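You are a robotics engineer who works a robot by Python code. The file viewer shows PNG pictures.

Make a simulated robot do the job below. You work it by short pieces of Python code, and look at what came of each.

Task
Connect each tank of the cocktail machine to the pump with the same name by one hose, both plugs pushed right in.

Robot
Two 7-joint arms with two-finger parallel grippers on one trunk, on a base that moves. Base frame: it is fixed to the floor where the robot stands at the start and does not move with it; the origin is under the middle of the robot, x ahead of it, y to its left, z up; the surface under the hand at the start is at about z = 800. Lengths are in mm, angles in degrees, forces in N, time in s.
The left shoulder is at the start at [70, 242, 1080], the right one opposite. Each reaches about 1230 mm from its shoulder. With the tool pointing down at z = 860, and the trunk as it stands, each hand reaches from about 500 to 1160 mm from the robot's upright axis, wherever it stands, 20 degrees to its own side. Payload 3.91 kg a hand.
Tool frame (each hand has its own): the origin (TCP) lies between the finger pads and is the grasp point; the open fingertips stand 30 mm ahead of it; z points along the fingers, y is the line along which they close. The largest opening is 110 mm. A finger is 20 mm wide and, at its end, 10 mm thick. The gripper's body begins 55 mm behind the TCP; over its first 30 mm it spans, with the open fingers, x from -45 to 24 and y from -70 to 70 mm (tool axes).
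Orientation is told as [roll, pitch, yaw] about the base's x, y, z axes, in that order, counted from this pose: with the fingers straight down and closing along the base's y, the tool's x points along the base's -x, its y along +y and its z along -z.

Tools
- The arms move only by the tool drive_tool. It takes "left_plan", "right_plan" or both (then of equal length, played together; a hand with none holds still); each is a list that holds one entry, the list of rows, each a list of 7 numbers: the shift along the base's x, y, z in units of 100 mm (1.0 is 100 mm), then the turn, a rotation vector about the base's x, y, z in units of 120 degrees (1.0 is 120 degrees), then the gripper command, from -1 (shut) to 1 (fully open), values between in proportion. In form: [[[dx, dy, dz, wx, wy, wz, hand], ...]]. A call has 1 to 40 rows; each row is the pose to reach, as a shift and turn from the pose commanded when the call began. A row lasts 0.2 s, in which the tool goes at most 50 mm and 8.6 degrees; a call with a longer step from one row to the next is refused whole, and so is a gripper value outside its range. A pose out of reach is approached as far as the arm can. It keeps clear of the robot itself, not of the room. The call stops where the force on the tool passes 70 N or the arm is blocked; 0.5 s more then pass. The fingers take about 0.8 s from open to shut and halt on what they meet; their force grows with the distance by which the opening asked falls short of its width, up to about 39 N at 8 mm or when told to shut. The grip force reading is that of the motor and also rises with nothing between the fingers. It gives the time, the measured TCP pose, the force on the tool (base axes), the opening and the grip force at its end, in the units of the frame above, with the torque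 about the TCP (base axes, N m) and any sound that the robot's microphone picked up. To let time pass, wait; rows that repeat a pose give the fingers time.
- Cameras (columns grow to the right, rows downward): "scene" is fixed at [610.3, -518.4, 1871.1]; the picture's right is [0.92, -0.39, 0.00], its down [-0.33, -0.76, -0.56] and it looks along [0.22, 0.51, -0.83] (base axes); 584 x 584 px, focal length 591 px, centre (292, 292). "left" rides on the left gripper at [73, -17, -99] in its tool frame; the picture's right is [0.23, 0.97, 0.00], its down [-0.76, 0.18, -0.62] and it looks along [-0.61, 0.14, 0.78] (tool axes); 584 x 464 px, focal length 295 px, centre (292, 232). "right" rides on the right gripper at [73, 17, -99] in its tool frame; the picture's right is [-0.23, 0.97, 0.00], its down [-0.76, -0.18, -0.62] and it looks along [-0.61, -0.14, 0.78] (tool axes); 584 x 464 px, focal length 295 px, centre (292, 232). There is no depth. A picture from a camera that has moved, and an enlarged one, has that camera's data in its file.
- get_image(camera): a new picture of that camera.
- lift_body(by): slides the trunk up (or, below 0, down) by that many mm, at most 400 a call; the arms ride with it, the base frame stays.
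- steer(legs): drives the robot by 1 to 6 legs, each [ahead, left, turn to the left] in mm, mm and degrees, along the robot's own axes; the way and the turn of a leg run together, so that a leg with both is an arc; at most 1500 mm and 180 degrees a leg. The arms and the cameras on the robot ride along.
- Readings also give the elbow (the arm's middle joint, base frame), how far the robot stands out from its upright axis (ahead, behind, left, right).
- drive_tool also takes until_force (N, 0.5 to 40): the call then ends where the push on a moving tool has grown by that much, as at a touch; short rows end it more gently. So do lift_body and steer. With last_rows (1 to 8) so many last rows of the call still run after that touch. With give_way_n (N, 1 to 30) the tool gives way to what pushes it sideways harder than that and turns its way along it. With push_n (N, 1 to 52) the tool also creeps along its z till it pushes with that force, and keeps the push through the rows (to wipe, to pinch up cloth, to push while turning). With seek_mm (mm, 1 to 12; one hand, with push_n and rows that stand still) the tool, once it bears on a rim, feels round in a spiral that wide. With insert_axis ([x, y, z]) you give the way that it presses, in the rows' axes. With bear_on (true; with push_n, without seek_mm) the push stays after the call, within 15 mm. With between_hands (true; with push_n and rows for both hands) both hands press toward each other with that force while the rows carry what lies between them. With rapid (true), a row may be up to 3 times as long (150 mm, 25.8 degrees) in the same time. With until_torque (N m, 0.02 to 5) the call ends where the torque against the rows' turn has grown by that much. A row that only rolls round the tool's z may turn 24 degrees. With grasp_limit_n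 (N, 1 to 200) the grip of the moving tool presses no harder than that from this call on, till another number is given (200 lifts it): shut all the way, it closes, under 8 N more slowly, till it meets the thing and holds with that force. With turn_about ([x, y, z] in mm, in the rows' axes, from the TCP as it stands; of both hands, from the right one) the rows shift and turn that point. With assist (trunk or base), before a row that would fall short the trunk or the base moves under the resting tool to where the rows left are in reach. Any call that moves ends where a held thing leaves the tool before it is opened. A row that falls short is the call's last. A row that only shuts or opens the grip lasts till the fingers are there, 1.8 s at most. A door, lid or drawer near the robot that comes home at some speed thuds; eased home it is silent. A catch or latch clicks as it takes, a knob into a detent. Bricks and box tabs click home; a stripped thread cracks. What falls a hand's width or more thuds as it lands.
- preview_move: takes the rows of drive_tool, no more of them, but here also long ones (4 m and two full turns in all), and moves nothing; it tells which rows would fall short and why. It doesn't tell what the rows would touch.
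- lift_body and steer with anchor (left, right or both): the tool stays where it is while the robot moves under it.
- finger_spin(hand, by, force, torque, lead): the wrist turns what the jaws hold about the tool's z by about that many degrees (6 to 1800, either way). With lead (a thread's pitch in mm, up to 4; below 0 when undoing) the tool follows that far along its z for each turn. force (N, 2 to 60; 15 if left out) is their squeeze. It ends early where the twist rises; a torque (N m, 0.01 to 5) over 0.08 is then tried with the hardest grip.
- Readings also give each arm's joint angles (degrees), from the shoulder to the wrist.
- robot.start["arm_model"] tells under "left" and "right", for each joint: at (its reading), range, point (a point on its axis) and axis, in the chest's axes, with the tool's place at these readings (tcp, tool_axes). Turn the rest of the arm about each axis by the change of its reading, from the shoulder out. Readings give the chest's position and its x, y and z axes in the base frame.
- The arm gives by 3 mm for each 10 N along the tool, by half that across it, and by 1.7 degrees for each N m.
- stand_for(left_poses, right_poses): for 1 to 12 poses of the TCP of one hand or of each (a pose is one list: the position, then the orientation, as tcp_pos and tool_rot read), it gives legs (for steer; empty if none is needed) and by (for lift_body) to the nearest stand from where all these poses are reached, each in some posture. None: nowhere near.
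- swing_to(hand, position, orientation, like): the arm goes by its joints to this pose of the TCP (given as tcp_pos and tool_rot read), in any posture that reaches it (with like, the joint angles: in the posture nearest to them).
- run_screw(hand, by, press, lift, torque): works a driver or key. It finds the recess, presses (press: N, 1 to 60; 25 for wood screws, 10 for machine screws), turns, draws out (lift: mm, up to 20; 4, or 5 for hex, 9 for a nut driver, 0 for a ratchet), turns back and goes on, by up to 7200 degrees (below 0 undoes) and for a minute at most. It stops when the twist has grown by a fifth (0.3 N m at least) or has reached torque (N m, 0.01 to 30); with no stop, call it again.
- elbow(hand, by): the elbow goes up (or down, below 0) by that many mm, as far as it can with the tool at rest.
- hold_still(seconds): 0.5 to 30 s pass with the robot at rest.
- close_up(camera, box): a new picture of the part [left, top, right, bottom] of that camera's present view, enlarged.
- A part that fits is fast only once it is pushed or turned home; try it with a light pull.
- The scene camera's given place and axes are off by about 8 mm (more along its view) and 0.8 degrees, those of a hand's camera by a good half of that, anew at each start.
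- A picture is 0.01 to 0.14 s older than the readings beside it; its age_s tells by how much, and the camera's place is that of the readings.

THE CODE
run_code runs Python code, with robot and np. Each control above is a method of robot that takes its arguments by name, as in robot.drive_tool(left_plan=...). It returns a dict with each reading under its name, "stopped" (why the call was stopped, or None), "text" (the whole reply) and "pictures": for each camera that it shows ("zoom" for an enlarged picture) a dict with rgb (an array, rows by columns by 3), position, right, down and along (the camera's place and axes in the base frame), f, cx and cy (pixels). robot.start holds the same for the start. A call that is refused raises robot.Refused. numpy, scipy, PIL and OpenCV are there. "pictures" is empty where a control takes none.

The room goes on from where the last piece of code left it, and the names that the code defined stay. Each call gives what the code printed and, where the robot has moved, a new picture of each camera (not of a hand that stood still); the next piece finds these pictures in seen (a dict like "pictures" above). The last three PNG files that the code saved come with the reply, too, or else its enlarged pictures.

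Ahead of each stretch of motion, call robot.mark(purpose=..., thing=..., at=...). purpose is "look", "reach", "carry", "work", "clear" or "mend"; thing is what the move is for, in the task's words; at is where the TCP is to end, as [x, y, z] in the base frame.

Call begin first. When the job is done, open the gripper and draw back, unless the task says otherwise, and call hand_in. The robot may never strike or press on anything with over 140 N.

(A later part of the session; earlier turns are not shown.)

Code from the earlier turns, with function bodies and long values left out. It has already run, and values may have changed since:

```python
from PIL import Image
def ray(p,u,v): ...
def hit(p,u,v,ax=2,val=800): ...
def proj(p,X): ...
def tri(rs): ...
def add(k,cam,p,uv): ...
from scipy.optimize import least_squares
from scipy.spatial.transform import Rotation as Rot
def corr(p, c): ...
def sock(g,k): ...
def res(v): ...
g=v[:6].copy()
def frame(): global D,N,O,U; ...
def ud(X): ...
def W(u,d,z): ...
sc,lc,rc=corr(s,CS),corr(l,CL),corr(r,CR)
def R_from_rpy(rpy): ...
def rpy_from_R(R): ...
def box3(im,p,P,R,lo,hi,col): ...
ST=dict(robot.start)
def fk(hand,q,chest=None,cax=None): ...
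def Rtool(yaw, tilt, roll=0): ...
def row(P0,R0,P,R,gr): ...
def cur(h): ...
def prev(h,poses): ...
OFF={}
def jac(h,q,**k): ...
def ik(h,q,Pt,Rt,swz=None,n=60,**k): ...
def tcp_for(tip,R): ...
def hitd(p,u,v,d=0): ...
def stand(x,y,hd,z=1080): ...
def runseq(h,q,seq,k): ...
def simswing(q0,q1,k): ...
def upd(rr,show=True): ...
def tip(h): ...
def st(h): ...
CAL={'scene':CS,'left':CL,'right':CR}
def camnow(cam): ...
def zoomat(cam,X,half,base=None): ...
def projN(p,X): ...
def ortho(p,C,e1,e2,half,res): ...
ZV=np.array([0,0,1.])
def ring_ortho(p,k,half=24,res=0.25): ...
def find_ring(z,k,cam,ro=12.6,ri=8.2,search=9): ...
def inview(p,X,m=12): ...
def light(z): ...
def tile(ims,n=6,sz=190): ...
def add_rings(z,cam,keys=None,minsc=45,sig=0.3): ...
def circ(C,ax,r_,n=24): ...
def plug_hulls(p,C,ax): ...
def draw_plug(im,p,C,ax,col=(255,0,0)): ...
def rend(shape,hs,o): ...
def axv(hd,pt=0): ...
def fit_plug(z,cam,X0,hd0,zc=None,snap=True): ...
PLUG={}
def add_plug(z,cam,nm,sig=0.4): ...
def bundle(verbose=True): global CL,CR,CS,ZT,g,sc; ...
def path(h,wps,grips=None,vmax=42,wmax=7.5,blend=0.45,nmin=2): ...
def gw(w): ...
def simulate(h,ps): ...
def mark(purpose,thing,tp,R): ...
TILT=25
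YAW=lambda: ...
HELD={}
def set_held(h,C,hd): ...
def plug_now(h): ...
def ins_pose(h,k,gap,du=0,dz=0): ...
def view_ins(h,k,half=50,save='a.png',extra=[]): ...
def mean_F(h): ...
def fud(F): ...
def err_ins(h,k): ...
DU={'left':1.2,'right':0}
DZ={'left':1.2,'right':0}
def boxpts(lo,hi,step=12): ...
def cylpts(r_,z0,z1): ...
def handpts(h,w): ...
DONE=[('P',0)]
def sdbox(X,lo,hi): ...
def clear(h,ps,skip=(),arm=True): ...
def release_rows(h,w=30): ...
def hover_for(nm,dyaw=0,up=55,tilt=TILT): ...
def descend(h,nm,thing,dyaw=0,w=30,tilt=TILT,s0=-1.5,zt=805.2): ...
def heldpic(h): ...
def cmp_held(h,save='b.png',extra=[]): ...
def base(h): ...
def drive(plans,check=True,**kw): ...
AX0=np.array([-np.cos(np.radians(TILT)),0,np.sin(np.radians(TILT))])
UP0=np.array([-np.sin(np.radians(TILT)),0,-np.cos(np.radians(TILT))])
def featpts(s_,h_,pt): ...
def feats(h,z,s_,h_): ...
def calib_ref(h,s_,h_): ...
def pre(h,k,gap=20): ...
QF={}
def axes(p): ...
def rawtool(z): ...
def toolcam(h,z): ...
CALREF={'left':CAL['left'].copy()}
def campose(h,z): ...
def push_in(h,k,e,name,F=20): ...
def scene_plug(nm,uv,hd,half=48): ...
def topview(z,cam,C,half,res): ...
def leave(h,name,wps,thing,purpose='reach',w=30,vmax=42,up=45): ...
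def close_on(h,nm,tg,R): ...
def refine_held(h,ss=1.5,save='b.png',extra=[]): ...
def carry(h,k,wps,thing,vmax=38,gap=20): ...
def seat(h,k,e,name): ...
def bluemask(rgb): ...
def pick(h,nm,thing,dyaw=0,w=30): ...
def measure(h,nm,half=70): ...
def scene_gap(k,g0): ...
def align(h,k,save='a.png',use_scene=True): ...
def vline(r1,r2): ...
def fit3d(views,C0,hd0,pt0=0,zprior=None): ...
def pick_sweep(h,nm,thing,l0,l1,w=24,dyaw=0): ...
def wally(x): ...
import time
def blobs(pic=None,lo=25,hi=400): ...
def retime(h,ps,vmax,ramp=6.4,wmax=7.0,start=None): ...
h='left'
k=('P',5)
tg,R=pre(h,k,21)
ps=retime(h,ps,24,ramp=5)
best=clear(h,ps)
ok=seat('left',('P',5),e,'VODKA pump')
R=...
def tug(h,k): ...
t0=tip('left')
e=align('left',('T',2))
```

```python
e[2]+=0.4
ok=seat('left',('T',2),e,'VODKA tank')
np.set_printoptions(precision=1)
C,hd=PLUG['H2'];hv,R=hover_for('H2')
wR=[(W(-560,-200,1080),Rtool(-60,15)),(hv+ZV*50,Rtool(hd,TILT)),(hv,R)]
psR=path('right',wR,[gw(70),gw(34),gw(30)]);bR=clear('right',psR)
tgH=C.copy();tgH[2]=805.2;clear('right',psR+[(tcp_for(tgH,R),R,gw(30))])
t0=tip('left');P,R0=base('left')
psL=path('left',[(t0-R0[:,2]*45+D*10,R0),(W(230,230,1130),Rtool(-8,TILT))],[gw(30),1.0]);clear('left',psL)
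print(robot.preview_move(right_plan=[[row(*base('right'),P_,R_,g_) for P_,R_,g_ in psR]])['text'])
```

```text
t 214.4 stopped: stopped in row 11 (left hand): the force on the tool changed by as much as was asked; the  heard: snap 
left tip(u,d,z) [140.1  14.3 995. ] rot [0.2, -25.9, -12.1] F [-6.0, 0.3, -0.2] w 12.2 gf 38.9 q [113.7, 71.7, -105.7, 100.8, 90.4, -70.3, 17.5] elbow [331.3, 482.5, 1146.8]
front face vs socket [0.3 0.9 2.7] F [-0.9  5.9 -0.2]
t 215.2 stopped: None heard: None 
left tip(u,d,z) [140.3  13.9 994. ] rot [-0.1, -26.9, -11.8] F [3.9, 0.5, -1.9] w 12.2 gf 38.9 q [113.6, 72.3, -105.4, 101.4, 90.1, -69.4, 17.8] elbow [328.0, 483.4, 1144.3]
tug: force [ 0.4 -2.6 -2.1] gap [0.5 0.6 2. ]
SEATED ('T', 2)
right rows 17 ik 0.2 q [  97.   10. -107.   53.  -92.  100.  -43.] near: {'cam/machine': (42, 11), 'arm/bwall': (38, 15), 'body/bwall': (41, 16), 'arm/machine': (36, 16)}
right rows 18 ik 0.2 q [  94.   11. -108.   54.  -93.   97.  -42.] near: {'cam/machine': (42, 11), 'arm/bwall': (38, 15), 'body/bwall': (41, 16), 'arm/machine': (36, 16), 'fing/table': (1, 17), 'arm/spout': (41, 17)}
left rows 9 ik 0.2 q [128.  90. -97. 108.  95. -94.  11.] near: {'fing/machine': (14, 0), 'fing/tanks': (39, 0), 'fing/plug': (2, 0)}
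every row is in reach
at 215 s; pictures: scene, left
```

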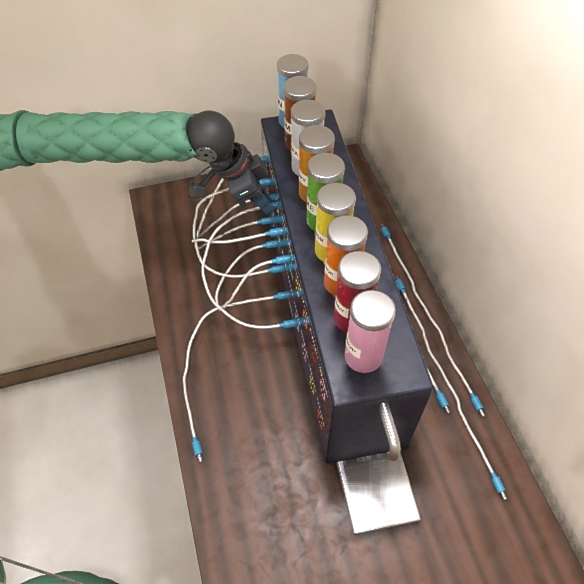

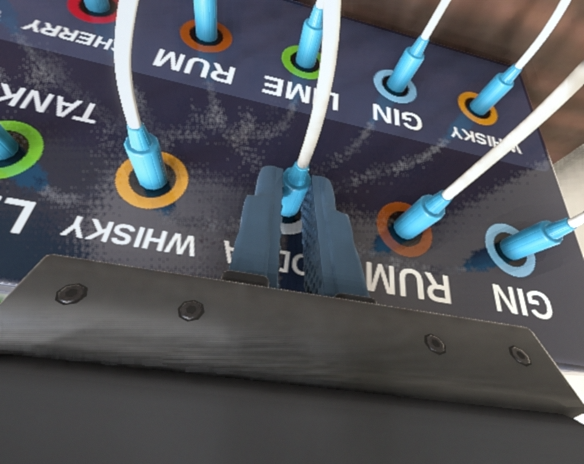

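```python
import inspect
ZRo=[robot.close_up(camera='right',box=b)['pictures']['zoom'] for b in ([140,170,260,266],[370,130,490,226],[60,290,200,400],[370,260,510,370])]
_clear=clear
def clear(h,ps,skip=(),arm=True):
    best={};q=np.array(ST[h+'_joint angles'],float);OFF[h]=cur(h)[0]-fk(h,q)[0];mx=0
    for i,(P,R,gr) in enumerate(ps):
        parts={nm:(P+pts@R.T,0) for nm,pts in handpts(h,max((gr+1)*55,12)).items()}
        if arm:
            q,jp,ne=ik(h,q,P,R);mx=max(mx,ne);w_=P-R[:,2]*190
            parts['arm']=(jp[3]+np.linspace(0,1,24)[:,None]*(w_-jp[3]),55);parts['elbow']=(jp[3][None],90)
        for nm,(X,rad) in parts.items():
            Y=np.stack([(X-O)@U,(X-O)@D,X[:,2]],1)
            ds={'machine':sdbox(Y,(-342,-156,700),(342,0,1070)),'tanks':sdbox(Y,(-315,-97,1000),(315,-25,1240)),'spout':sdbox(Y,(-425,-90,930),(-340,-65,1020)),
                'table':np.where(X[:,0]>570+0.123*X[:,1]-30,Y[:,2]-800,999),'lwall':(wally(X[:,0])-X[:,1])*0.99,'bwall':(1274+0.123*(X[:,1]-567)-X[:,0])*0.99}
            for k_ in DONE:
                if k_ in skip: continue
                c=ud(sock(g,k_));ds['plug']=np.minimum(ds.get('plug',999),sdbox(Y,(c[0]-7,0,c[2]-7),(c[0]+7,45,c[2]+7)))
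            for o_,d_ in ds.items():
                v_=d_.min()-rad
                if v_<best.get((nm,o_),(45,0))[0]: best[(nm,o_)]=(round(float(v_)),i)
    print(h,'rows',len(ps),'ik',round(mx,1),'q',np.round(q),'elbow',np.round(jp[3]) if arm else '','near:',{'%s/%s'%k_:v_ for k_,v_ in best.items()})
    return best
t0=tip('left');P,R0=base('left');park=W(230,230,1130)
mark('clear','plug in VODKA tank',park,Rtool(-8,TILT));drive({'left':[(P,R0,gw(30))]},check=False)
psL=path('left',[(t0-R0[:,2]*45+D*10,R0),(park,Rtool(-8,TILT))],[gw(30),1.0],vmax=24)
hv,R=hover_for('H2');psR=path('right',[(W(-560,-190,1080),Rtool(-60,15)),(hv+ZV*50-U*10,R),(hv,R)],[gw(70),gw(34),gw(30)],vmax=38);clear('right',psR)
mark('reach','hose for SYRUP',hv,R);rr=drive({'left':psL,'right':psR})
ZLo=[robot.close_up(camera='left',box=b)['pictures']['zoom'] for b in ([340,170,460,266],[110,120,230,216],[410,290,550,400],[50,260,190,370])]
br=lambda z:np.clip(z['rgb'].astype(float)*1.6,0,255).astype(np.uint8)
Image.fromarray(np.vstack([np.hstack([br(z) for z in ZRo[:2]]),np.hstack([br(z) for z in ZLo[:2]])])).save('a.png')
Image.fromarray(np.vstack([np.hstack([br(z) for z in ZRo[2:]]),np.hstack([br(z) for z in ZLo[2:]])])).save('b.png')
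```

```text
t 216.5 stopped: None heard: None 
left tip(u,d,z) [140.6  15.2 994.9] rot [-0.2, -27.0, -11.8] F [0.4, -0.5, 0.8] w 30.0 gf 0.0 q [113.5, 72.3, -105.4, 101.4, 90.1, -69.2, 17.8] elbow [324.5, 480.8, 1142.5]
right rows 18 ik 0.3 q [  97.   10. -107.   53.  -92.  100.  -43.] elbow [ 674. -564. 1131.] near: {'cam/machine': (42, 12), 'body/bwall': (34, 17), 'arm/bwall': (32, 17), 'arm/machine': (36, 17)}
t 221.5 stopped: None heard: None 
left tip(u,d,z) [ 232.9  230.8 1130.9] rot [0.0, -25.7, -7.8] F [-0.2, 0.3, 0.0] w 107.4 gf 0.1 q [123.5, 90.1, -93.0, 108.3, 94.5, -93.4, 11.3] elbow [168.8, 522.2, 1090.0]
right tip(u,d,z) [-425.8 -293.7  862.6] rot [-0.3, -24.9, -96.1] F [0.3, 1.0, 0.2] w 30.0 gf 0.0 q [101.3, 8.9, -116.2, 53.4, -83.3, 95.6, -43.5] elbow [673.7, -558.0, 1161.0]
at 222 s; pictures: scene, right, left, a.png, b.png
```

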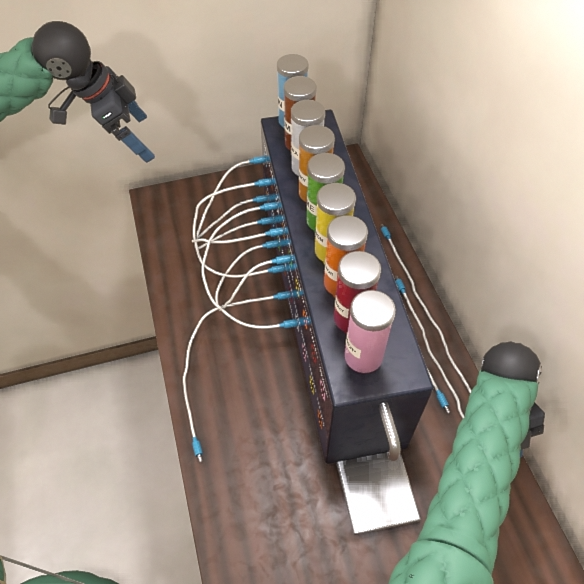

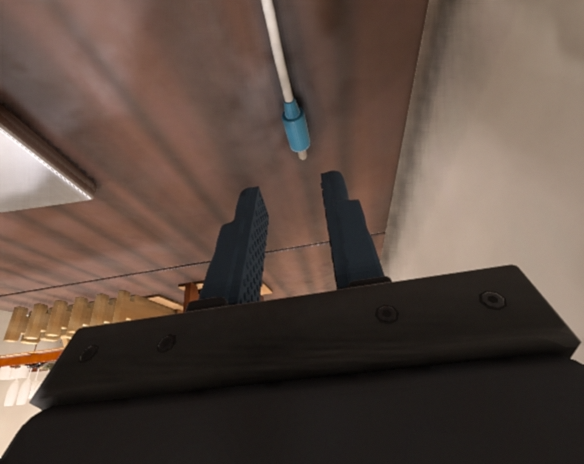

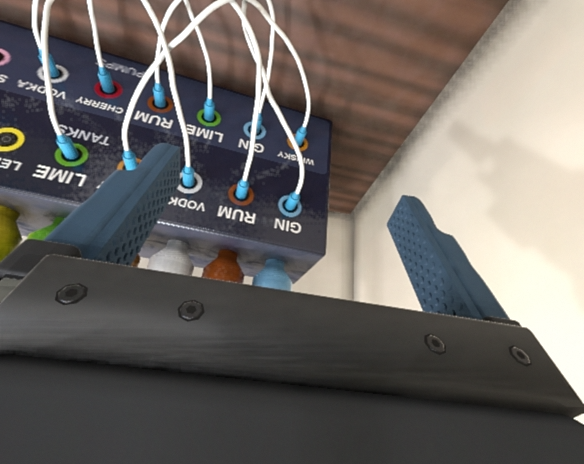

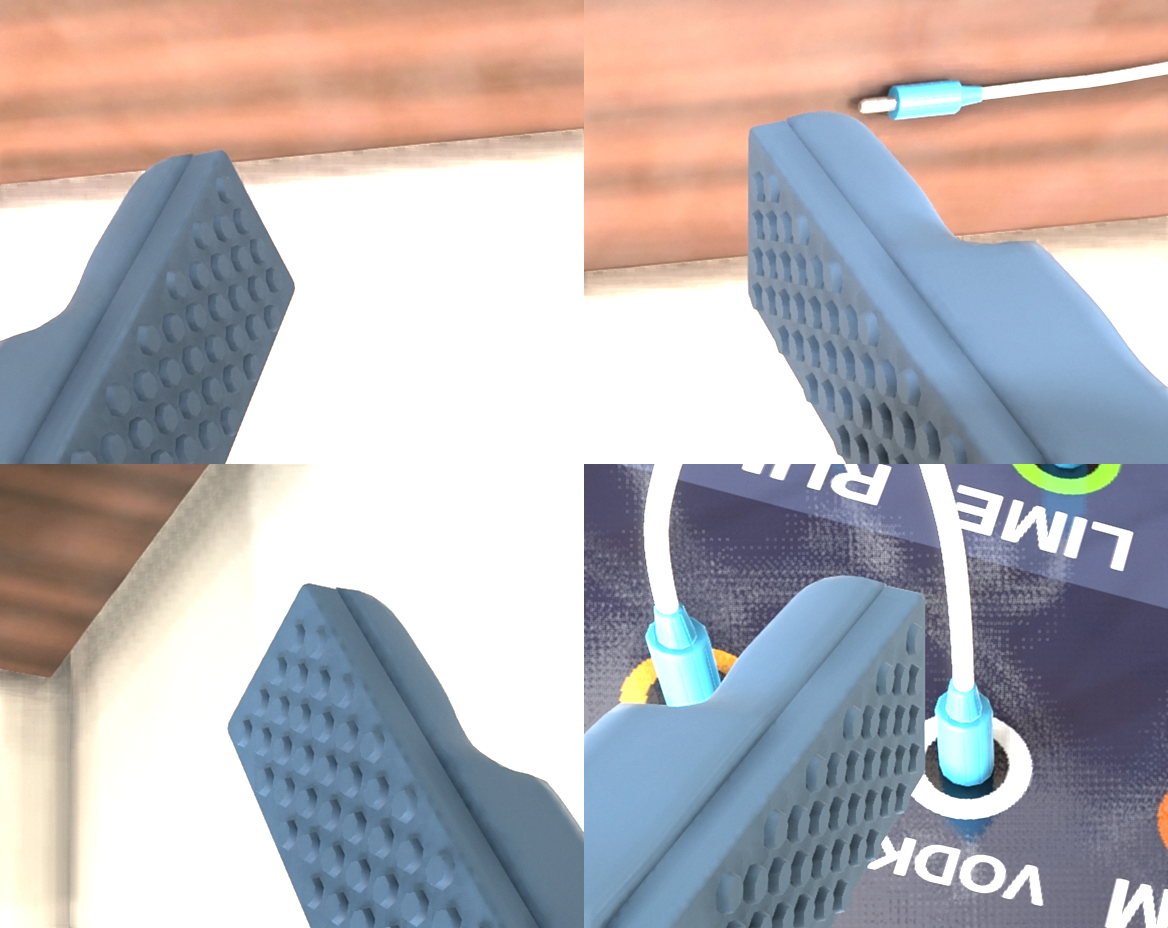

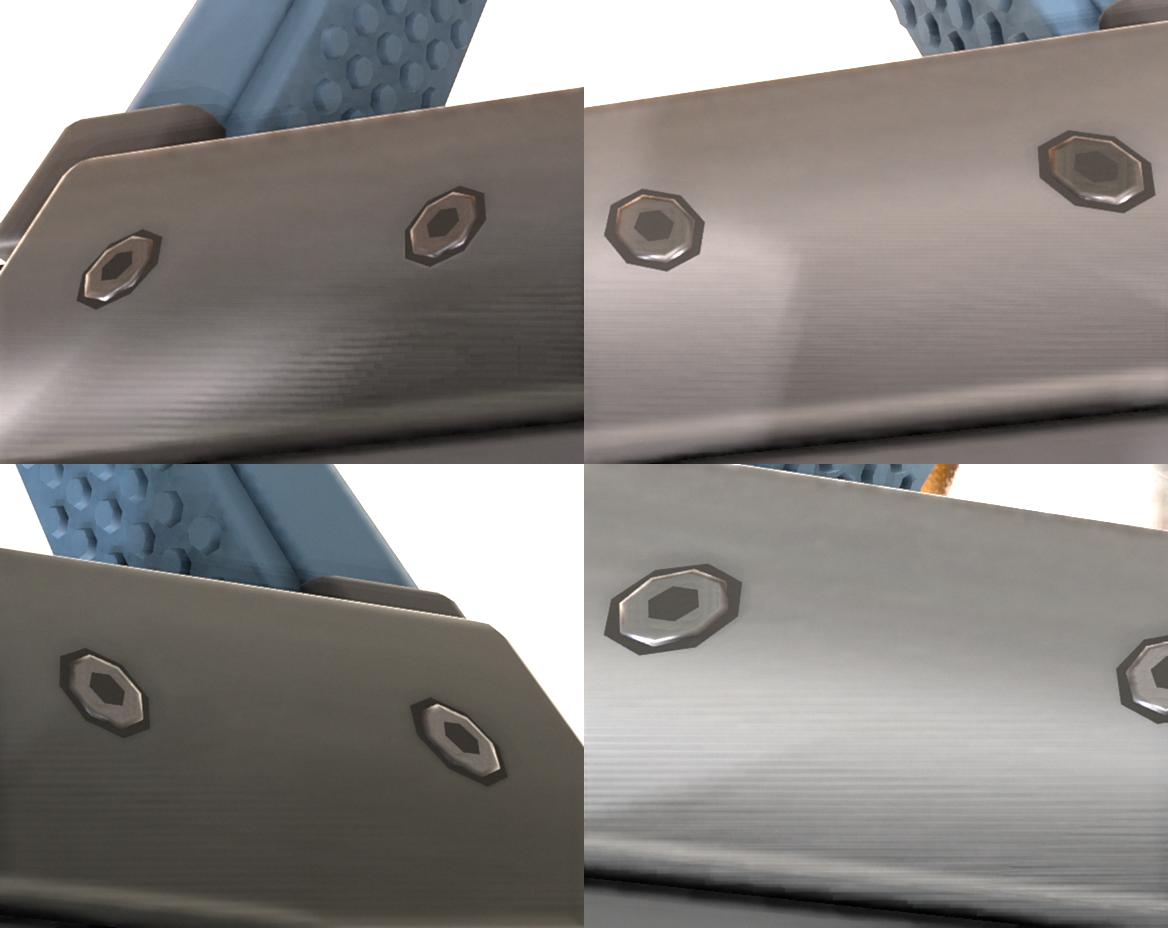

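```python
def nominal(h,z):
    sg=1 if h=='left' else -1
    A=Rot.from_matrix(np.array([[0.227*sg,0.974,0],[-0.762,0.178*sg,-0.623],[-0.606,0.142*sg,0.783]]).T).as_matrix()
    q=dict(z);q['position']=np.array([73,-17*sg,-99.]);q['right'],q['down'],q['along']=A.T;return q
def gp(v,h):
    y1,y2,zr,xr,hl,hr,zt_,xa,xb=v;w=hl if h=='left' else hr
    return dict(rm2=(xr,-y2,zr),rm1=(xr,-y1,zr),rp1=(xr,y1,zr),rp2=(xr,y2,zr),mt=(xa,-w,zt_),mb=(xb,-w,zt_),pt=(xa,w,zt_),pb=(xb,w,zt_))
FO=[('right',ZRo[0],'mt',(225,152)),('right',ZRo[0],'mb',(294,288)),('right',ZRo[1],'pt',(166,130)),('right',ZRo[1],'pb',(166,300)),
('left',ZLo[0],'pt',(305,120)),('left',ZLo[0],'pb',(228,263)),('left',ZLo[1],'mt',(339,129)),
('right',ZRo[2],'rm2',(117,265)),('right',ZRo[2],'rm1',(444,222)),('right',ZRo[3],'rp1',(70,225)),('right',ZRo[3],'rp2',(512,166)),
('left',ZLo[2],'rp1',(107,224)),('left',ZLo[2],'rp2',(461,274)),('left',ZLo[3],'rm2',(89,140))]
def res(v):
    C={'left':v[:6],'right':v[6:12]};out=[]
    for h,z,nm,uv in FO: out+=list((proj(corr(nominal(h,z),C[h]),gp(v[12:],h)[nm])-uv)/2.0)
    out+=list((C['left']-CAL['left'])/[1,1,1,.12,.12,.12])+list((C['right']-CAL['right'])/[2,2,2,.2,.2,.2])
    out+=[(v[15]-24.5)/0.7,(v[18]-30)/0.7,(v[19]-10)/0.5,(v[20]+10)/0.5,(v[16]-55.5)/1.5,(v[17]-55.8)/0.7]
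    return np.array(out)
so=least_squares(res,np.r_[CAL['left'],CAL['right'],20,40,-64,24.5,55,55,30,10,-10]);v=so.x
with np.printoptions(precision=2):
    print(v[:6],CAL['left']);print(v[6:12],CAL['right']);print(v[12:],np.abs(so.fun).max())
    z0=dict(f=295,cx=292,cy=232);ql=toolcam('left',z0);qt=corr(nominal('left',z0),v[:6]);print('left convention - true',ql['position']-qt['position'],np.degrees(Rot.from_matrix(axes(ql)@axes(qt).T).as_rotvec()))
    Xp=np.array([0,0,29.]);Xl=ql['position']+axes(ql)@axes(qt).T@(Xp-qt['position']);print('shift at plug',Xl-Xp,'s,h',(Xl-Xp)@AX0,(Xl-Xp)@UP0)
```

```text
[-0.33 -0.13  1.55  0.35 -0.    0.03] [-0.8  -1.03  1.9   0.45 -0.01  0.13]
[-0.88 -2.36 -5.16  0.52  0.09 -0.33] [ 0.51 -3.49 -5.13  0.37  0.   -0.29]
[ 25.11  45.79 -63.43  23.76  54.61  55.83  30.5    9.92  -9.42] 1.1542163495396665
left convention - true [ 1.35  0.13 -0.07] [0.03 0.03 0.17]
shift at plug [ 1.37 -0.14 -0.02] s,h -1.2538287928426297 -0.5643636507312529
at 222 s; pictures: none, as the robot has not moved
```

```python
CAL['right']=v[6:12].copy();CR=CAL['right'];CALREF['right']=CAL['right'].copy()
qn=nominal('right',z0);QF['right']=(qn['position']+np.array([1.37,0,0]),axes(qn));DU['right']=0;DZ['right']=1.5
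def heldpic(h): return robot.close_up(camera=h,box=[245,150,345,230] if h=='left' else [241,157,341,237])['pictures']['zoom']
v1=measure('right','H2');Image.fromarray(v1).save('a.png')
PLUG['H2']=(PLUG['H2'][0]+axv(PLUG['H2'][1])*0.8,PLUG['H2'][1])
z=pick('right','H2','hose for SYRUP')
```

```text
H2 right was [-437.2 -296.5  807. ] -96.3 cam [-436.8 -298.3  807. ] -96.6 cost 0.099 cmd-cam [ 2.8  1.6 -3.1] read-cam [ 1.7  1.5 -2.7]
right rows 5 ik 0.1 q [  98.    9. -117.   52.  -84.   93.  -43.] elbow [ 676. -551. 1133.] near: {'body/bwall': (31, 4), 'arm/machine': (35, 0), 'arm/bwall': (28, 3), 'fing/table': (2, 4), 'arm/spout': (38, 4)}
t 223.5 stopped: None heard: None 
right tip(u,d,z) [-434.7 -299.3  807.5] rot [-0.2, -25.4, -96.5] F [0.3, -0.3, 1.2] w 12.1 gf 39.3 q [98.0, 8.9, -117.1, 52.3, -84.9, 92.9, -42.9] elbow [676.5, -557.2, 1132.4]
off [ 0.5 -0.1  2.3]
held: kin [ 0.5 -0.2] -> s,h,pitch [-0.8 -0.8 -0.4] res [-0.1  0.3 -0.9 -0.8 -0.4]
at 224 s; pictures: scene, right, a.png, c.png
```

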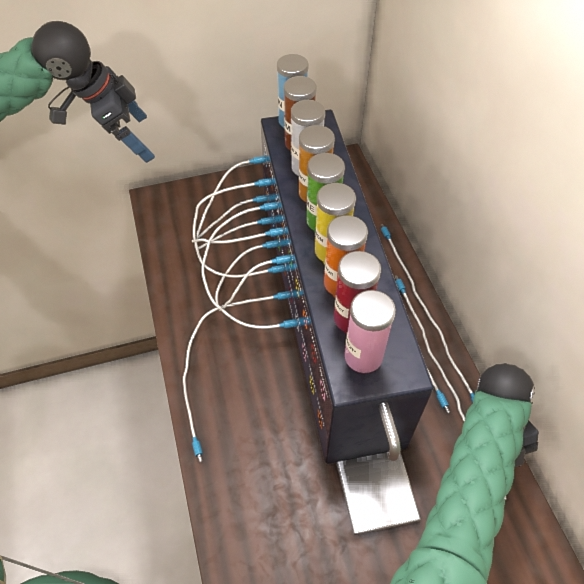

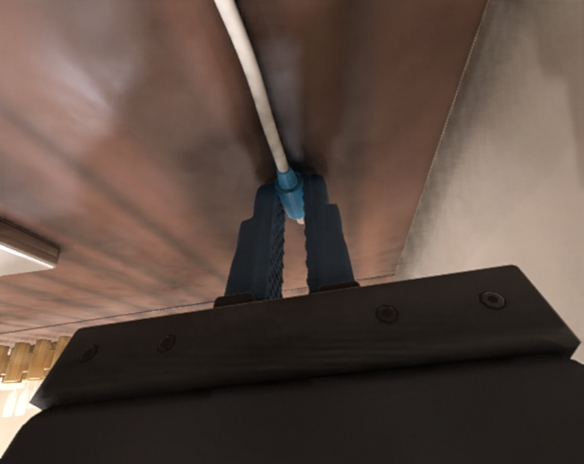

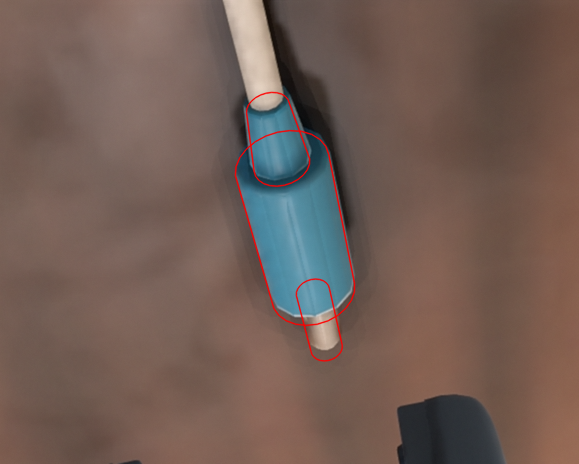

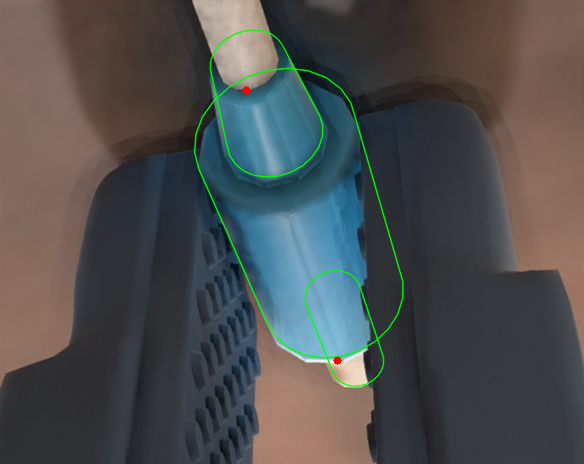

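```python
h='right';P,R=base(h);a=axv(-96.5);P2=P-ZV*2.4-a*1.0
robot.mark(purpose='mend',thing='shallow grip on the SYRUP hose plug',at=[float(x) for x in P2])
drive({h:[(P,R,gw(19)),(P2,R,gw(19)),(P2,R,gw(19)),(P2,R,-1),(P2,R,-1)]},check=False)
Pc,Rc=campose(h,camnow(h));t_=(tip(h)+(Pc+Rc[:,2]*30))/2;print(t_[2])
HELD[h]=dict(c=np.array([0,0,30.])+AX0*0.5+UP0*(806.7-t_[2]),ax=AX0.copy());z=refine_held(h,save='c.png')
```

```text
t 225.3 stopped: None heard: None 
right tip(u,d,z) [-434.2 -298.9  803.4] rot [-0.1, -25.4, -96.6] F [0.4, -1.1, 1.8] w 12.1 gf 38.5 q [97.8, 8.8, -117.1, 52.2, -85.0, 92.7, -42.7] elbow [674.4, -556.7, 1130.3]
804.1799226419049
held: kin [0.5 2.5] -> s,h,pitch [-0.1  2.2 -0.2] res [-0.   0.2 -0.4 -0.4 -0.2]
at 225 s; pictures: scene, c.png
```

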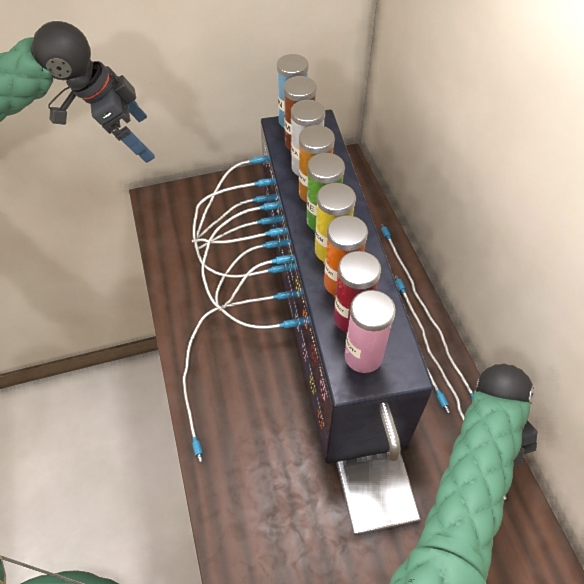

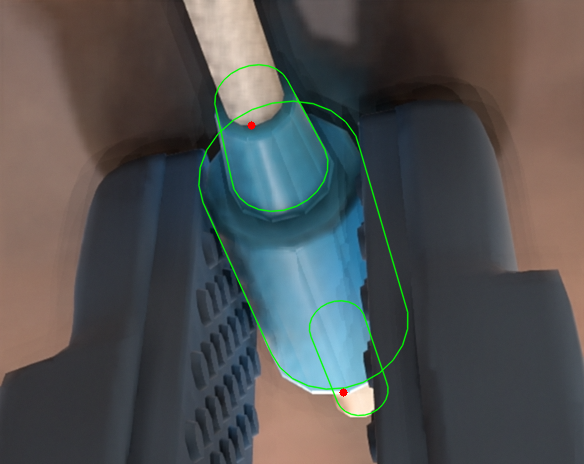

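```python
h='right'
def round_end(h,thing,k,dend=110):
    t0=tip(h);yw=ST[h+'_tool_rot'][2]
    wps=[(t0+ZV*60-U*25,Rtool(yw,TILT)),(W(-560,-285,1080),Rtool(-80,30)),(W(-610,-230,1250),Rtool(-45,35)),(W(-600,-70,1255),Rtool(-20,35)),(W(-570,dend,1235),Rtool(-12,35))]
    ps=retime(h,path(h,wps,vmax=10,blend=0.5),36,ramp=4);best=clear(h,ps);assert min(v_[0] for v_ in best.values() if v_[1]>2)>15
    mark('carry',thing,*pre(h,k));return drive({h:ps})
rr=round_end(h,'hose to SYRUP pump',('P',6))
for u_,v_,n_ in blobs(): 
    if v_>330: print(round(u_),round(v_),n_,ud(hit(sc,u_,v_,val=812)))
```

```text
right rows 27 ik 0.3 q [ 142.   47. -100.  127.  -80.   92.  -91.] elbow [ 387. -872. 1382.] near: {'body/bwall': (31, 0), 'fing/table': (4, 0), 'arm/machine': (42, 0), 'arm/spout': (38, 0), 'arm/bwall': (28, 0)}
Traceback (most recent call last):
  File "code69", line 8, in <module>
    rr=round_end(h,'hose to SYRUP pump',('P',6))
  File "code69", line 6, in round_end
    ps=retime(h,path(h,wps,vmax=10,blend=0.5),36,ramp=4);best=clear(h,ps);assert min(v_[0] for v_ in best.values() if v_[1]>2)>15
                                                                                 ~~~^^^^^^^^^^^^^^^^^^^^^^^^^^^^^^^^^^^^^^^^^^
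ValueError: min() iterable argument is empty
at 225 s; pictures: none, as the robot has not moved
```

```python
def round_end(h,thing,k,dend=110):
    t0=tip(h);yw=ST[h+'_tool_rot'][2]
    wps=[(t0+ZV*60-U*25,Rtool(yw,TILT)),(W(-560,-285,1080),Rtool(-80,30)),(W(-610,-230,1250),Rtool(-45,35)),(W(-600,-70,1255),Rtool(-20,35)),(W(-570,dend,1235),Rtool(-12,35))]
    ps=retime(h,path(h,wps,vmax=10,blend=0.5),36,ramp=4);best=clear(h,ps);assert min([v_[0] for v_ in best.values() if v_[1]>2]+[99])>15
    mark('carry',thing,*pre(h,k));return drive({h:ps})
rr=round_end('right','hose to SYRUP pump',('P',6))
for u_,v_,n_ in blobs(): 
    if v_>330: print(round(u_),round(v_),n_,ud(hit(sc,u_,v_,val=812)))
```

```text
right rows 27 ik 0.3 q [ 142.   47. -100.  127.  -80.   92.  -91.] elbow [ 387. -872. 1382.] near: {'body/bwall': (31, 0), 'fing/table': (4, 0), 'arm/machine': (42, 0), 'arm/spout': (38, 0), 'arm/bwall': (28, 0)}
t 231.2 stopped: None heard: None 
right tip(u,d,z) [-571.9  108.8 1234.9] rot [0.1, -34.6, -12.0] F [-0.2, -0.6, -0.4] w 12.1 gf 39.0 q [142.0, 47.3, -100.8, 128.1, -80.5, 91.0, -90.7] elbow [387.7, -881.2, 1378.3]
442 400 105 [-260.8 -250.3  812. ]
476 402 111 [-278.7 -314.4  812. ]
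197 447 113 [-263.4  229.   812. ]
288 563 298 [-493.3   99.6  812. ]
at 231 s; pictures: scene, right
```

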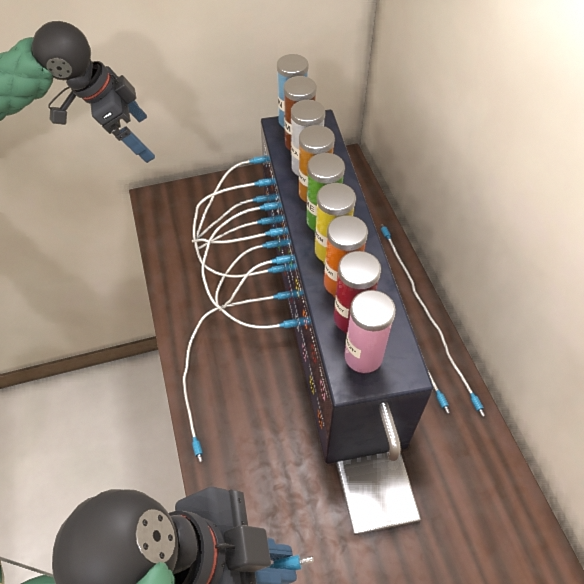

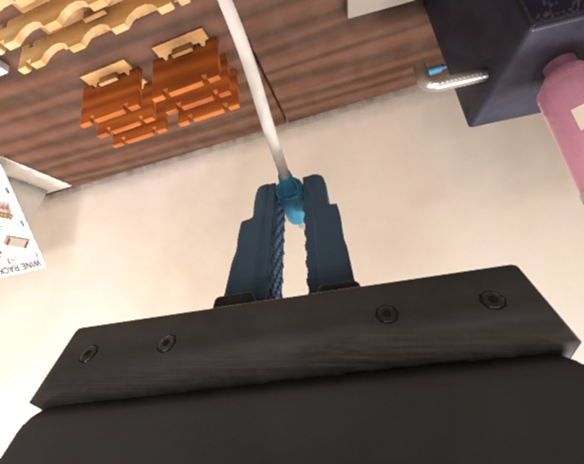

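```python
def lay(h,k,thing,dl=105):
    tg,R=pre(h,k,22);uk=ud(tg)[0];t0=ud(tip(h))
    ps=path(h,[(W(t0[0]+0.3*(uk-t0[0]),dl,1160),Rtool(-12,33)),(W(uk-45,90,935),Rtool(-12,27)),(tg+D*35-U*6,R),(tg,R)],vmax=8)
    ps=retime(h,ps,30,ramp=4);best=clear(h,ps);assert min([v_[0] for v_ in best.values()]+[99])>5
    mark('carry',thing,tg,R);return drive({h:ps})
rr=lay('right',('P',6),'hose to SYRUP pump',120)
z=refine_held('right');e=align('right',('P',6))
```

```text
right rows 24 ik 0.2 q [ 111.   -2. -112.   94.  -94.   73.  -72.] elbow [ 643. -452. 1260.] near: {'fing/machine': (26, 23), 'body/machine': (36, 23), 'fing/plug': (43, 23)}
t 236.7 stopped: None heard: None 
right tip(u,d,z) [-140.2   34.6  871.8] rot [-0.2, -25.3, -11.6] F [0.4, 0.4, -0.4] w 12.1 gf 38.9 q [111.5, -1.2, -112.4, 94.2, -95.1, 73.0, -72.3] elbow [646.1, -462.7, 1256.8]
held: kin [0.5 2.5] -> s,h,pitch [-0.1  2.4  0.3] res [ 0.1 -0.1 -0.4 -0.2  0.3]
('P', 5) 68 [-1.2  0.3]; ('P', 7) 148 [-0.9  0.6]; panel offset [-1.1 -0.4  0.4] gap by hand 23.6 by scene 23.6 True
pin error u,d,z [0.1 9.6 0.2] axis yaw 0.2 pitch 0.7
at 238 s; pictures: scene, right, b.png, a.png
```

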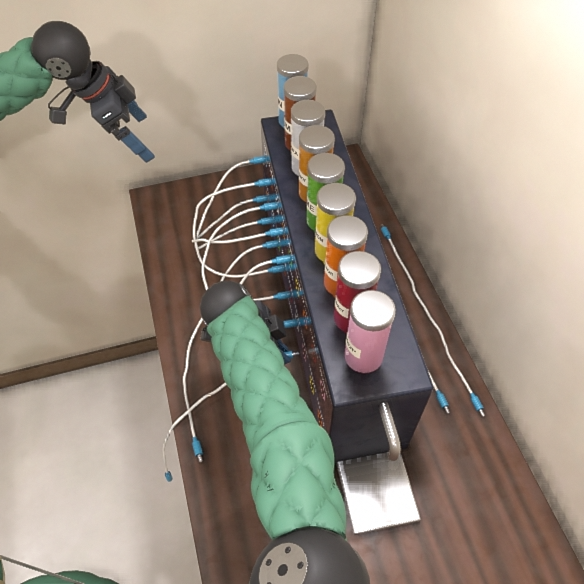

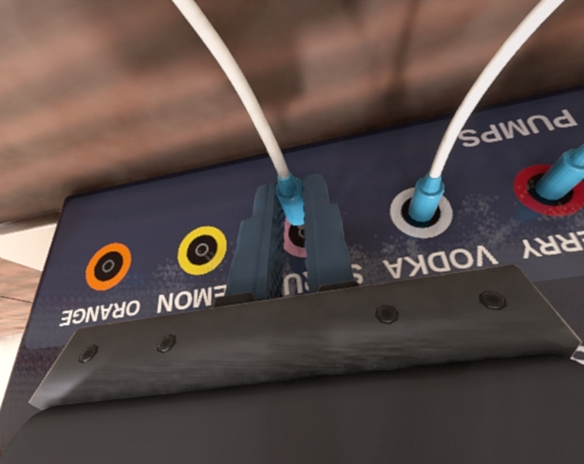

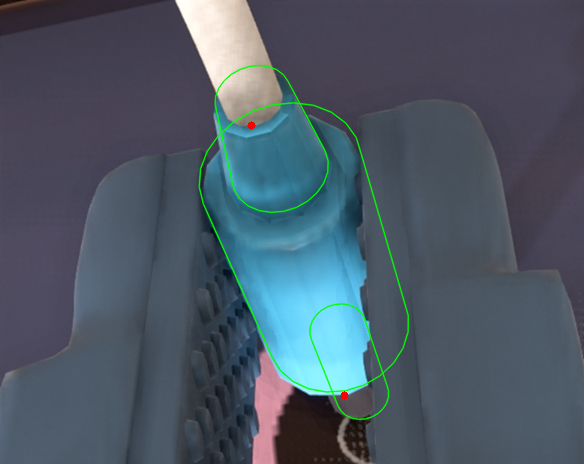

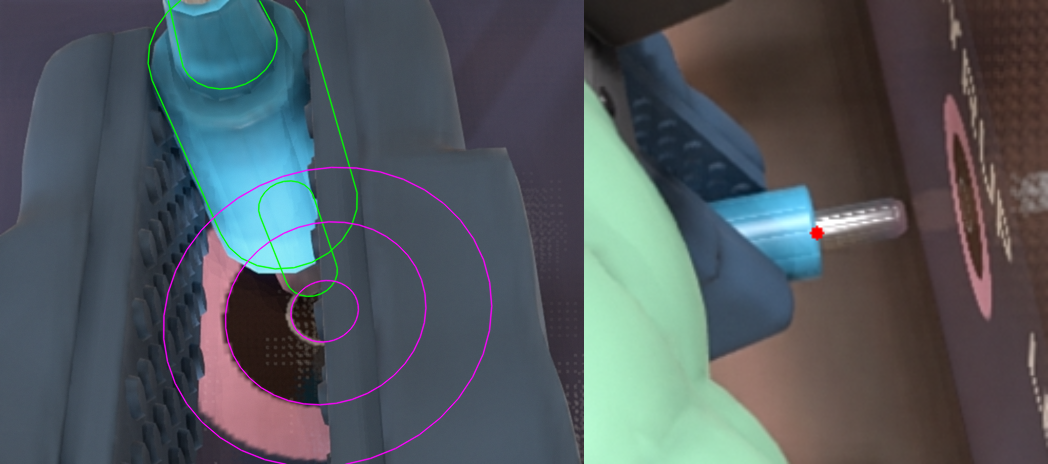

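```python
h='right';Rh=Rtool(-12,35)
ps=retime(h,path(h,[(W(-175,95,935),Rtool(-12,27)),(W(-235,170,1130),Rtool(-12,32)),(W(-260,165,1320),Rh),(W(-470,30,1305),Rh)],vmax=8,blend=0.5),30,ramp=6.4)
best=clear(h,ps)
robot.mark(purpose='mend',thing='SYRUP hose hanging over the table edge',at=[float(x) for x in ps[-1][0]]);rr=drive({h:ps})
for i in range(7):
    print(i,[(round(u_),round(v_),n_,ud(hit(sc,u_,v_,val=865))) for u_,v_,n_ in blobs(lo=12) if v_>470 and u_<400])
    time.sleep(0.05)
```

```text
right rows 31 ik 0.2 q [137.  35. -96. 110. -82.  94. -96.] elbow [ 460. -777. 1412.] near: {'body/machine': (37, 0), 'fing/machine': (27, 0)}
t 244.5 stopped: None heard: None 
right tip(u,d,z) [-469.9   31.6 1304.5] rot [0.2, -34.7, -11.9] F [-0.2, 0.9, 0.0] w 12.1 gf 38.9 q [136.7, 34.8, -96.5, 110.0, -82.3, 93.4, -95.5] elbow [461.2, -784.3, 1408.8]
0 []
1 []
2 [(356, 518, 74, array([-455.9,  -21.1,  865. ]))]
3 [(395, 471, 93, array([-393.4, -107.4,  865. ]))]
4 [(323, 490, 64, array([-401.1,   21.7,  865. ]))]
5 []
6 []
at 246 s; pictures: scene, right
```

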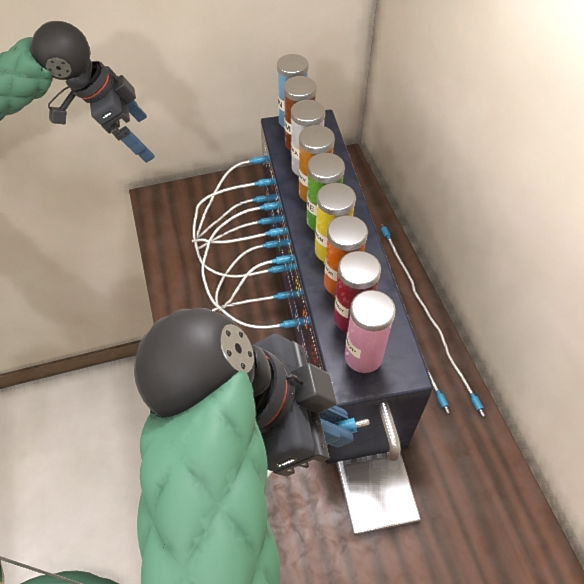

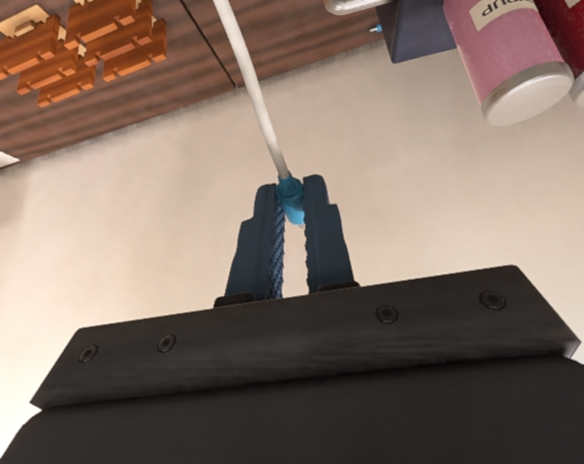

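```python
rr=robot.hold_still(seconds=14);upd(rr,False);print(rr['t'],rr.get('heard'))
tr=[]
for i in range(10):
    rr_=robot.get_image(camera='right');p=rr_['pictures']['right'];rw=p['rgb'][6].astype(int);w_=np.nonzero((rw.min(1)>170)[150:330])[0]
    sb_=[(round(u_),round(v_),n_,ud(hit(sc,u_,v_,val=865))) for u_,v_,n_ in blobs(lo=12) if v_>470 and u_<400]
    print(i,(w_.mean()+150).round(1) if len(w_) else None,len(w_),sb_)
```

```text
263.5 None
0 234.0 13 []
1 228.0 11 []
2 230.0 11 [(306, 559, 81, array([-501.4,   72.8,  865. ]))]
3 240.0 11 [(316, 522, 69, array([-450.6,   43.9,  865. ]))]
4 246.5 12 [(287, 509, 53, array([-419.6,   88.2,  865. ]))]
5 244.0 13 []
6 237.0 13 []
7 231.0 13 []
8 229.5 12 [(298, 565, 77, array([-507.8,   86.4,  865. ]))]
9 235.5 12 [(317, 542, 70, array([-480.2,   50. ,  865. ]))]
at 266 s; pictures: scene
```

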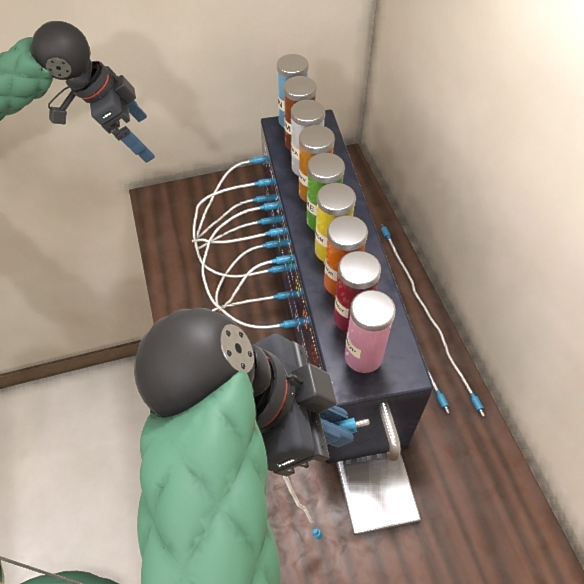

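```python
h='right';k=('P',6);tg,R=pre(h,k,22)
ps1=retime(h,path(h,[(W(-500,15,1240),Rh)],vmax=4),5,ramp=3)
robot.mark(purpose='mend',thing='SYRUP hose hanging over the table edge',at=[float(x) for x in ps1[-1][0]]);rr=drive({h:ps1})
print([(round(u_),round(v_),n_,ud(hit(sc,u_,v_,val=820))) for u_,v_,n_ in blobs(lo=12) if v_>470 and u_<400])
ps=retime(h,path(h,[(W(-390,45,1160),Rtool(-12,33)),(W(-185,72,950),Rtool(-12,27)),(tg+D*30-U*6,R),(tg,R)],vmax=8),24,ramp=4);best=clear(h,ps);assert min([v_[0] for v_ in best.values()]+[99])>5
mark('carry','hose to SYRUP pump',tg,R);rr=drive({h:ps})
z=refine_held('right');e=align('right',('P',6))
```

```text
t 270.0 stopped: None heard: None 
right tip(u,d,z) [-499.5   15.1 1239.7] rot [-0.1, -35.2, -12.0] F [-0.3, -0.2, -0.5] w 12.1 gf 39.3 q [133.6, 39.0, -99.0, 115.8, -87.2, 90.5, -94.0] elbow [461.7, -817.0, 1375.9]
[(364, 472, 189, array([-372.2,  -63.3,  820. ]))]
right rows 27 ik 0.3 q [ 108.   -0. -109.   94.  -97.   76.  -73.] elbow [ 654. -465. 1235.] near: {'fing/machine': (26, 26), 'body/machine': (35, 26), 'fing/plug': (43, 26)}
t 275.9 stopped: None heard: None 
right tip(u,d,z) [-139.2   38.6  871.7] rot [-0.2, -24.7, -11.9] F [0.4, -0.2, 0.5] w 12.1 gf 39.2 q [108.4, 0.0, -109.0, 94.2, -97.6, 76.4, -72.6] elbow [657.1, -471.3, 1231.3]
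held: kin [0.5 2.5] -> s,h,pitch [-0.   2.4  0.2] res [ 0.1 -0.  -0.4 -0.2  0.2]
('P', 5) 68 [-1.7  1.6]; ('P', 7) 144 [-0.2  1.9]; panel offset [-1.1 -1.7  1. ] gap by hand 25.0 by scene 25.2 True
pin error u,d,z [ 0.  11.2 -0.6] axis yaw -0.1 pitch 0.1
at 276 s; pictures: scene, right, b.png, a.png
```

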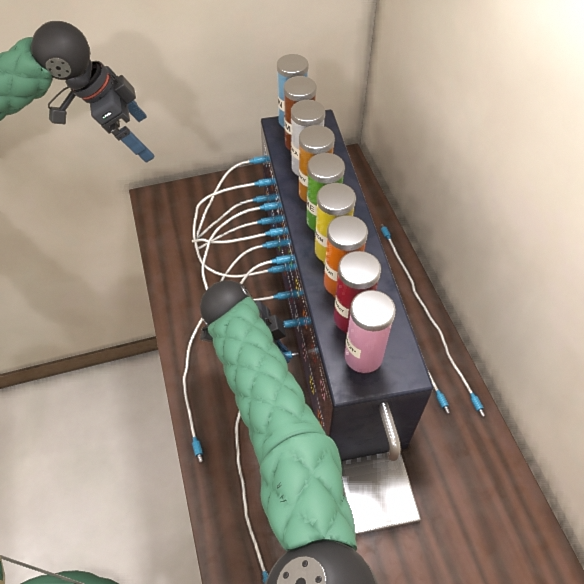

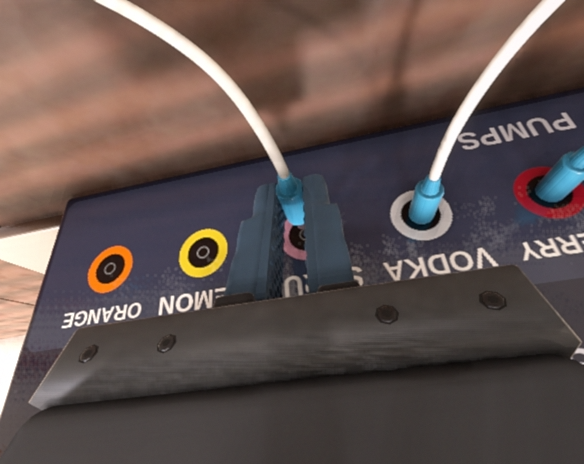

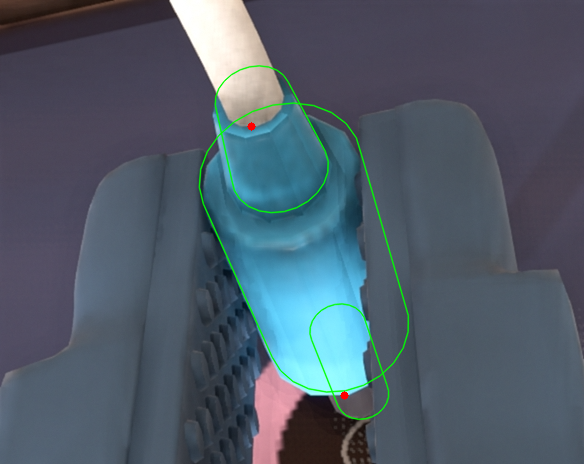

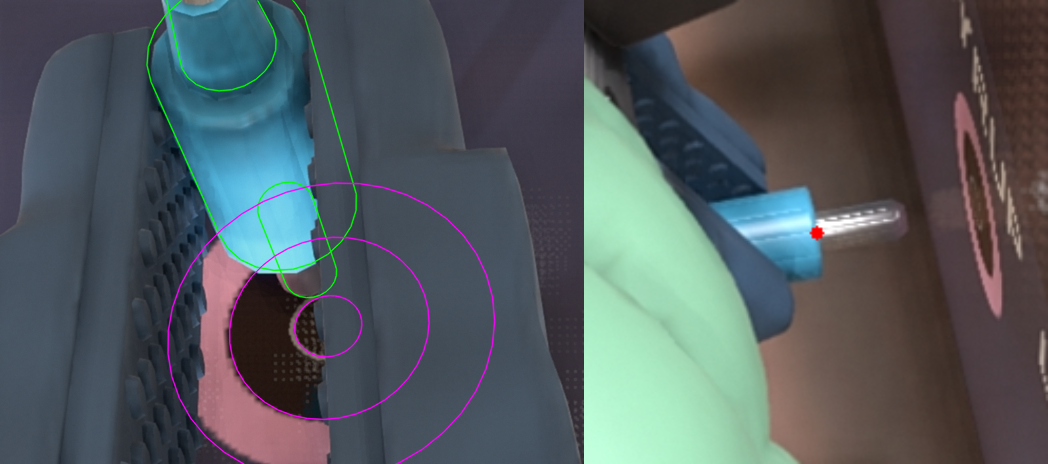

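```python
e[0]+=0.3;e[2]+=0.2
ok=seat('right',('P',6),e,'SYRUP pump')
print(ud(PLUG['I2'][0]),PLUG['I2'][1]);a_,b_=scene_plug('I2',(442,400),-96);a_,b_=scene_plug('G2',(476,402),-96)
def back_pose(nm,dyaw=0,up=0,tilt=-35):
    C,hd=PLUG[nm];R=Rtool(hd+dyaw,tilt);t_=C-axv(hd+dyaw)*5;t_[2]=807.2+up;return t_,R
t0=tip('right');P,R0=base('right');hv,R=back_pose('I2',up=45)
wI=[(W(-400,90,960),Rtool(-35,15)),(W(-540,-90,960),Rtool(-70,-15)),(W(-420,-255,890),Rtool(-95,-35)),(hv,R)]
ps=path('right',[(t0-R0[:,2]*45+D*10,R0)]+wI,[gw(30)]+[gw(34)]*4);clear('right',ps+[(tcp_for(back_pose('I2')[0],R),R,gw(34))])
print(robot.preview_move(right_plan=[[row(*base('right'),P_,R_,g_) for P_,R_,g_ in ps]])['text'])
```

```text
t 278.7 stopped: stopped in row 11 (right hand): the force on the tool changed by as much as was asked; the heard: snap 
right tip(u,d,z) [-139.1   12.6  872.3] rot [0.1, -24.3, -11.7] F [-1.7, 1.4, 0.6] w 12.1 gf 39.1 q [107.6, 0.6, -108.9, 91.7, -97.3, 75.7, -75.9] elbow [659.9, -477.5, 1227.0]
front face vs socket [ 0.8 -0.6  1.8] F [1.  2.  0.6]
t 279.4 stopped: None heard: None 
right tip(u,d,z) [-139.    12.5  872.1] rot [0.2, -24.9, -11.9] F [3.7, 3.6, -2.5] w 12.1 gf 39.1 q [107.8, 0.6, -109.1, 91.9, -97.8, 75.7, -75.2] elbow [659.3, -476.6, 1228.0]
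tug: force [ 4.9 -2.4 -0.7] gap [ 0.8 -0.7  1.8]
SEATED ('P', 6)
[-261.7 -253.   807. ] -95.21802129331489
I2 [-262.  -252.3  807. ] -94.9 0.033
G2 [-280.7 -316.6  807. ] -95.3 0.033
right rows 25 ik 0.3 q [  90.   18. -100.   62.  -58.   57.  -51.] elbow [ 664. -627. 1069.] near: {'body/machine': (23, 0), 'fing/machine': (14, 0), 'fing/plug': (3, 0), 'body/spout': (38, 11), 'fing/spout': (43, 11), 'fing/table': (1, 24)}
every row is in reach
at 279 s; pictures: scene, right, 495_zoom.png, 497_zoom.png
```

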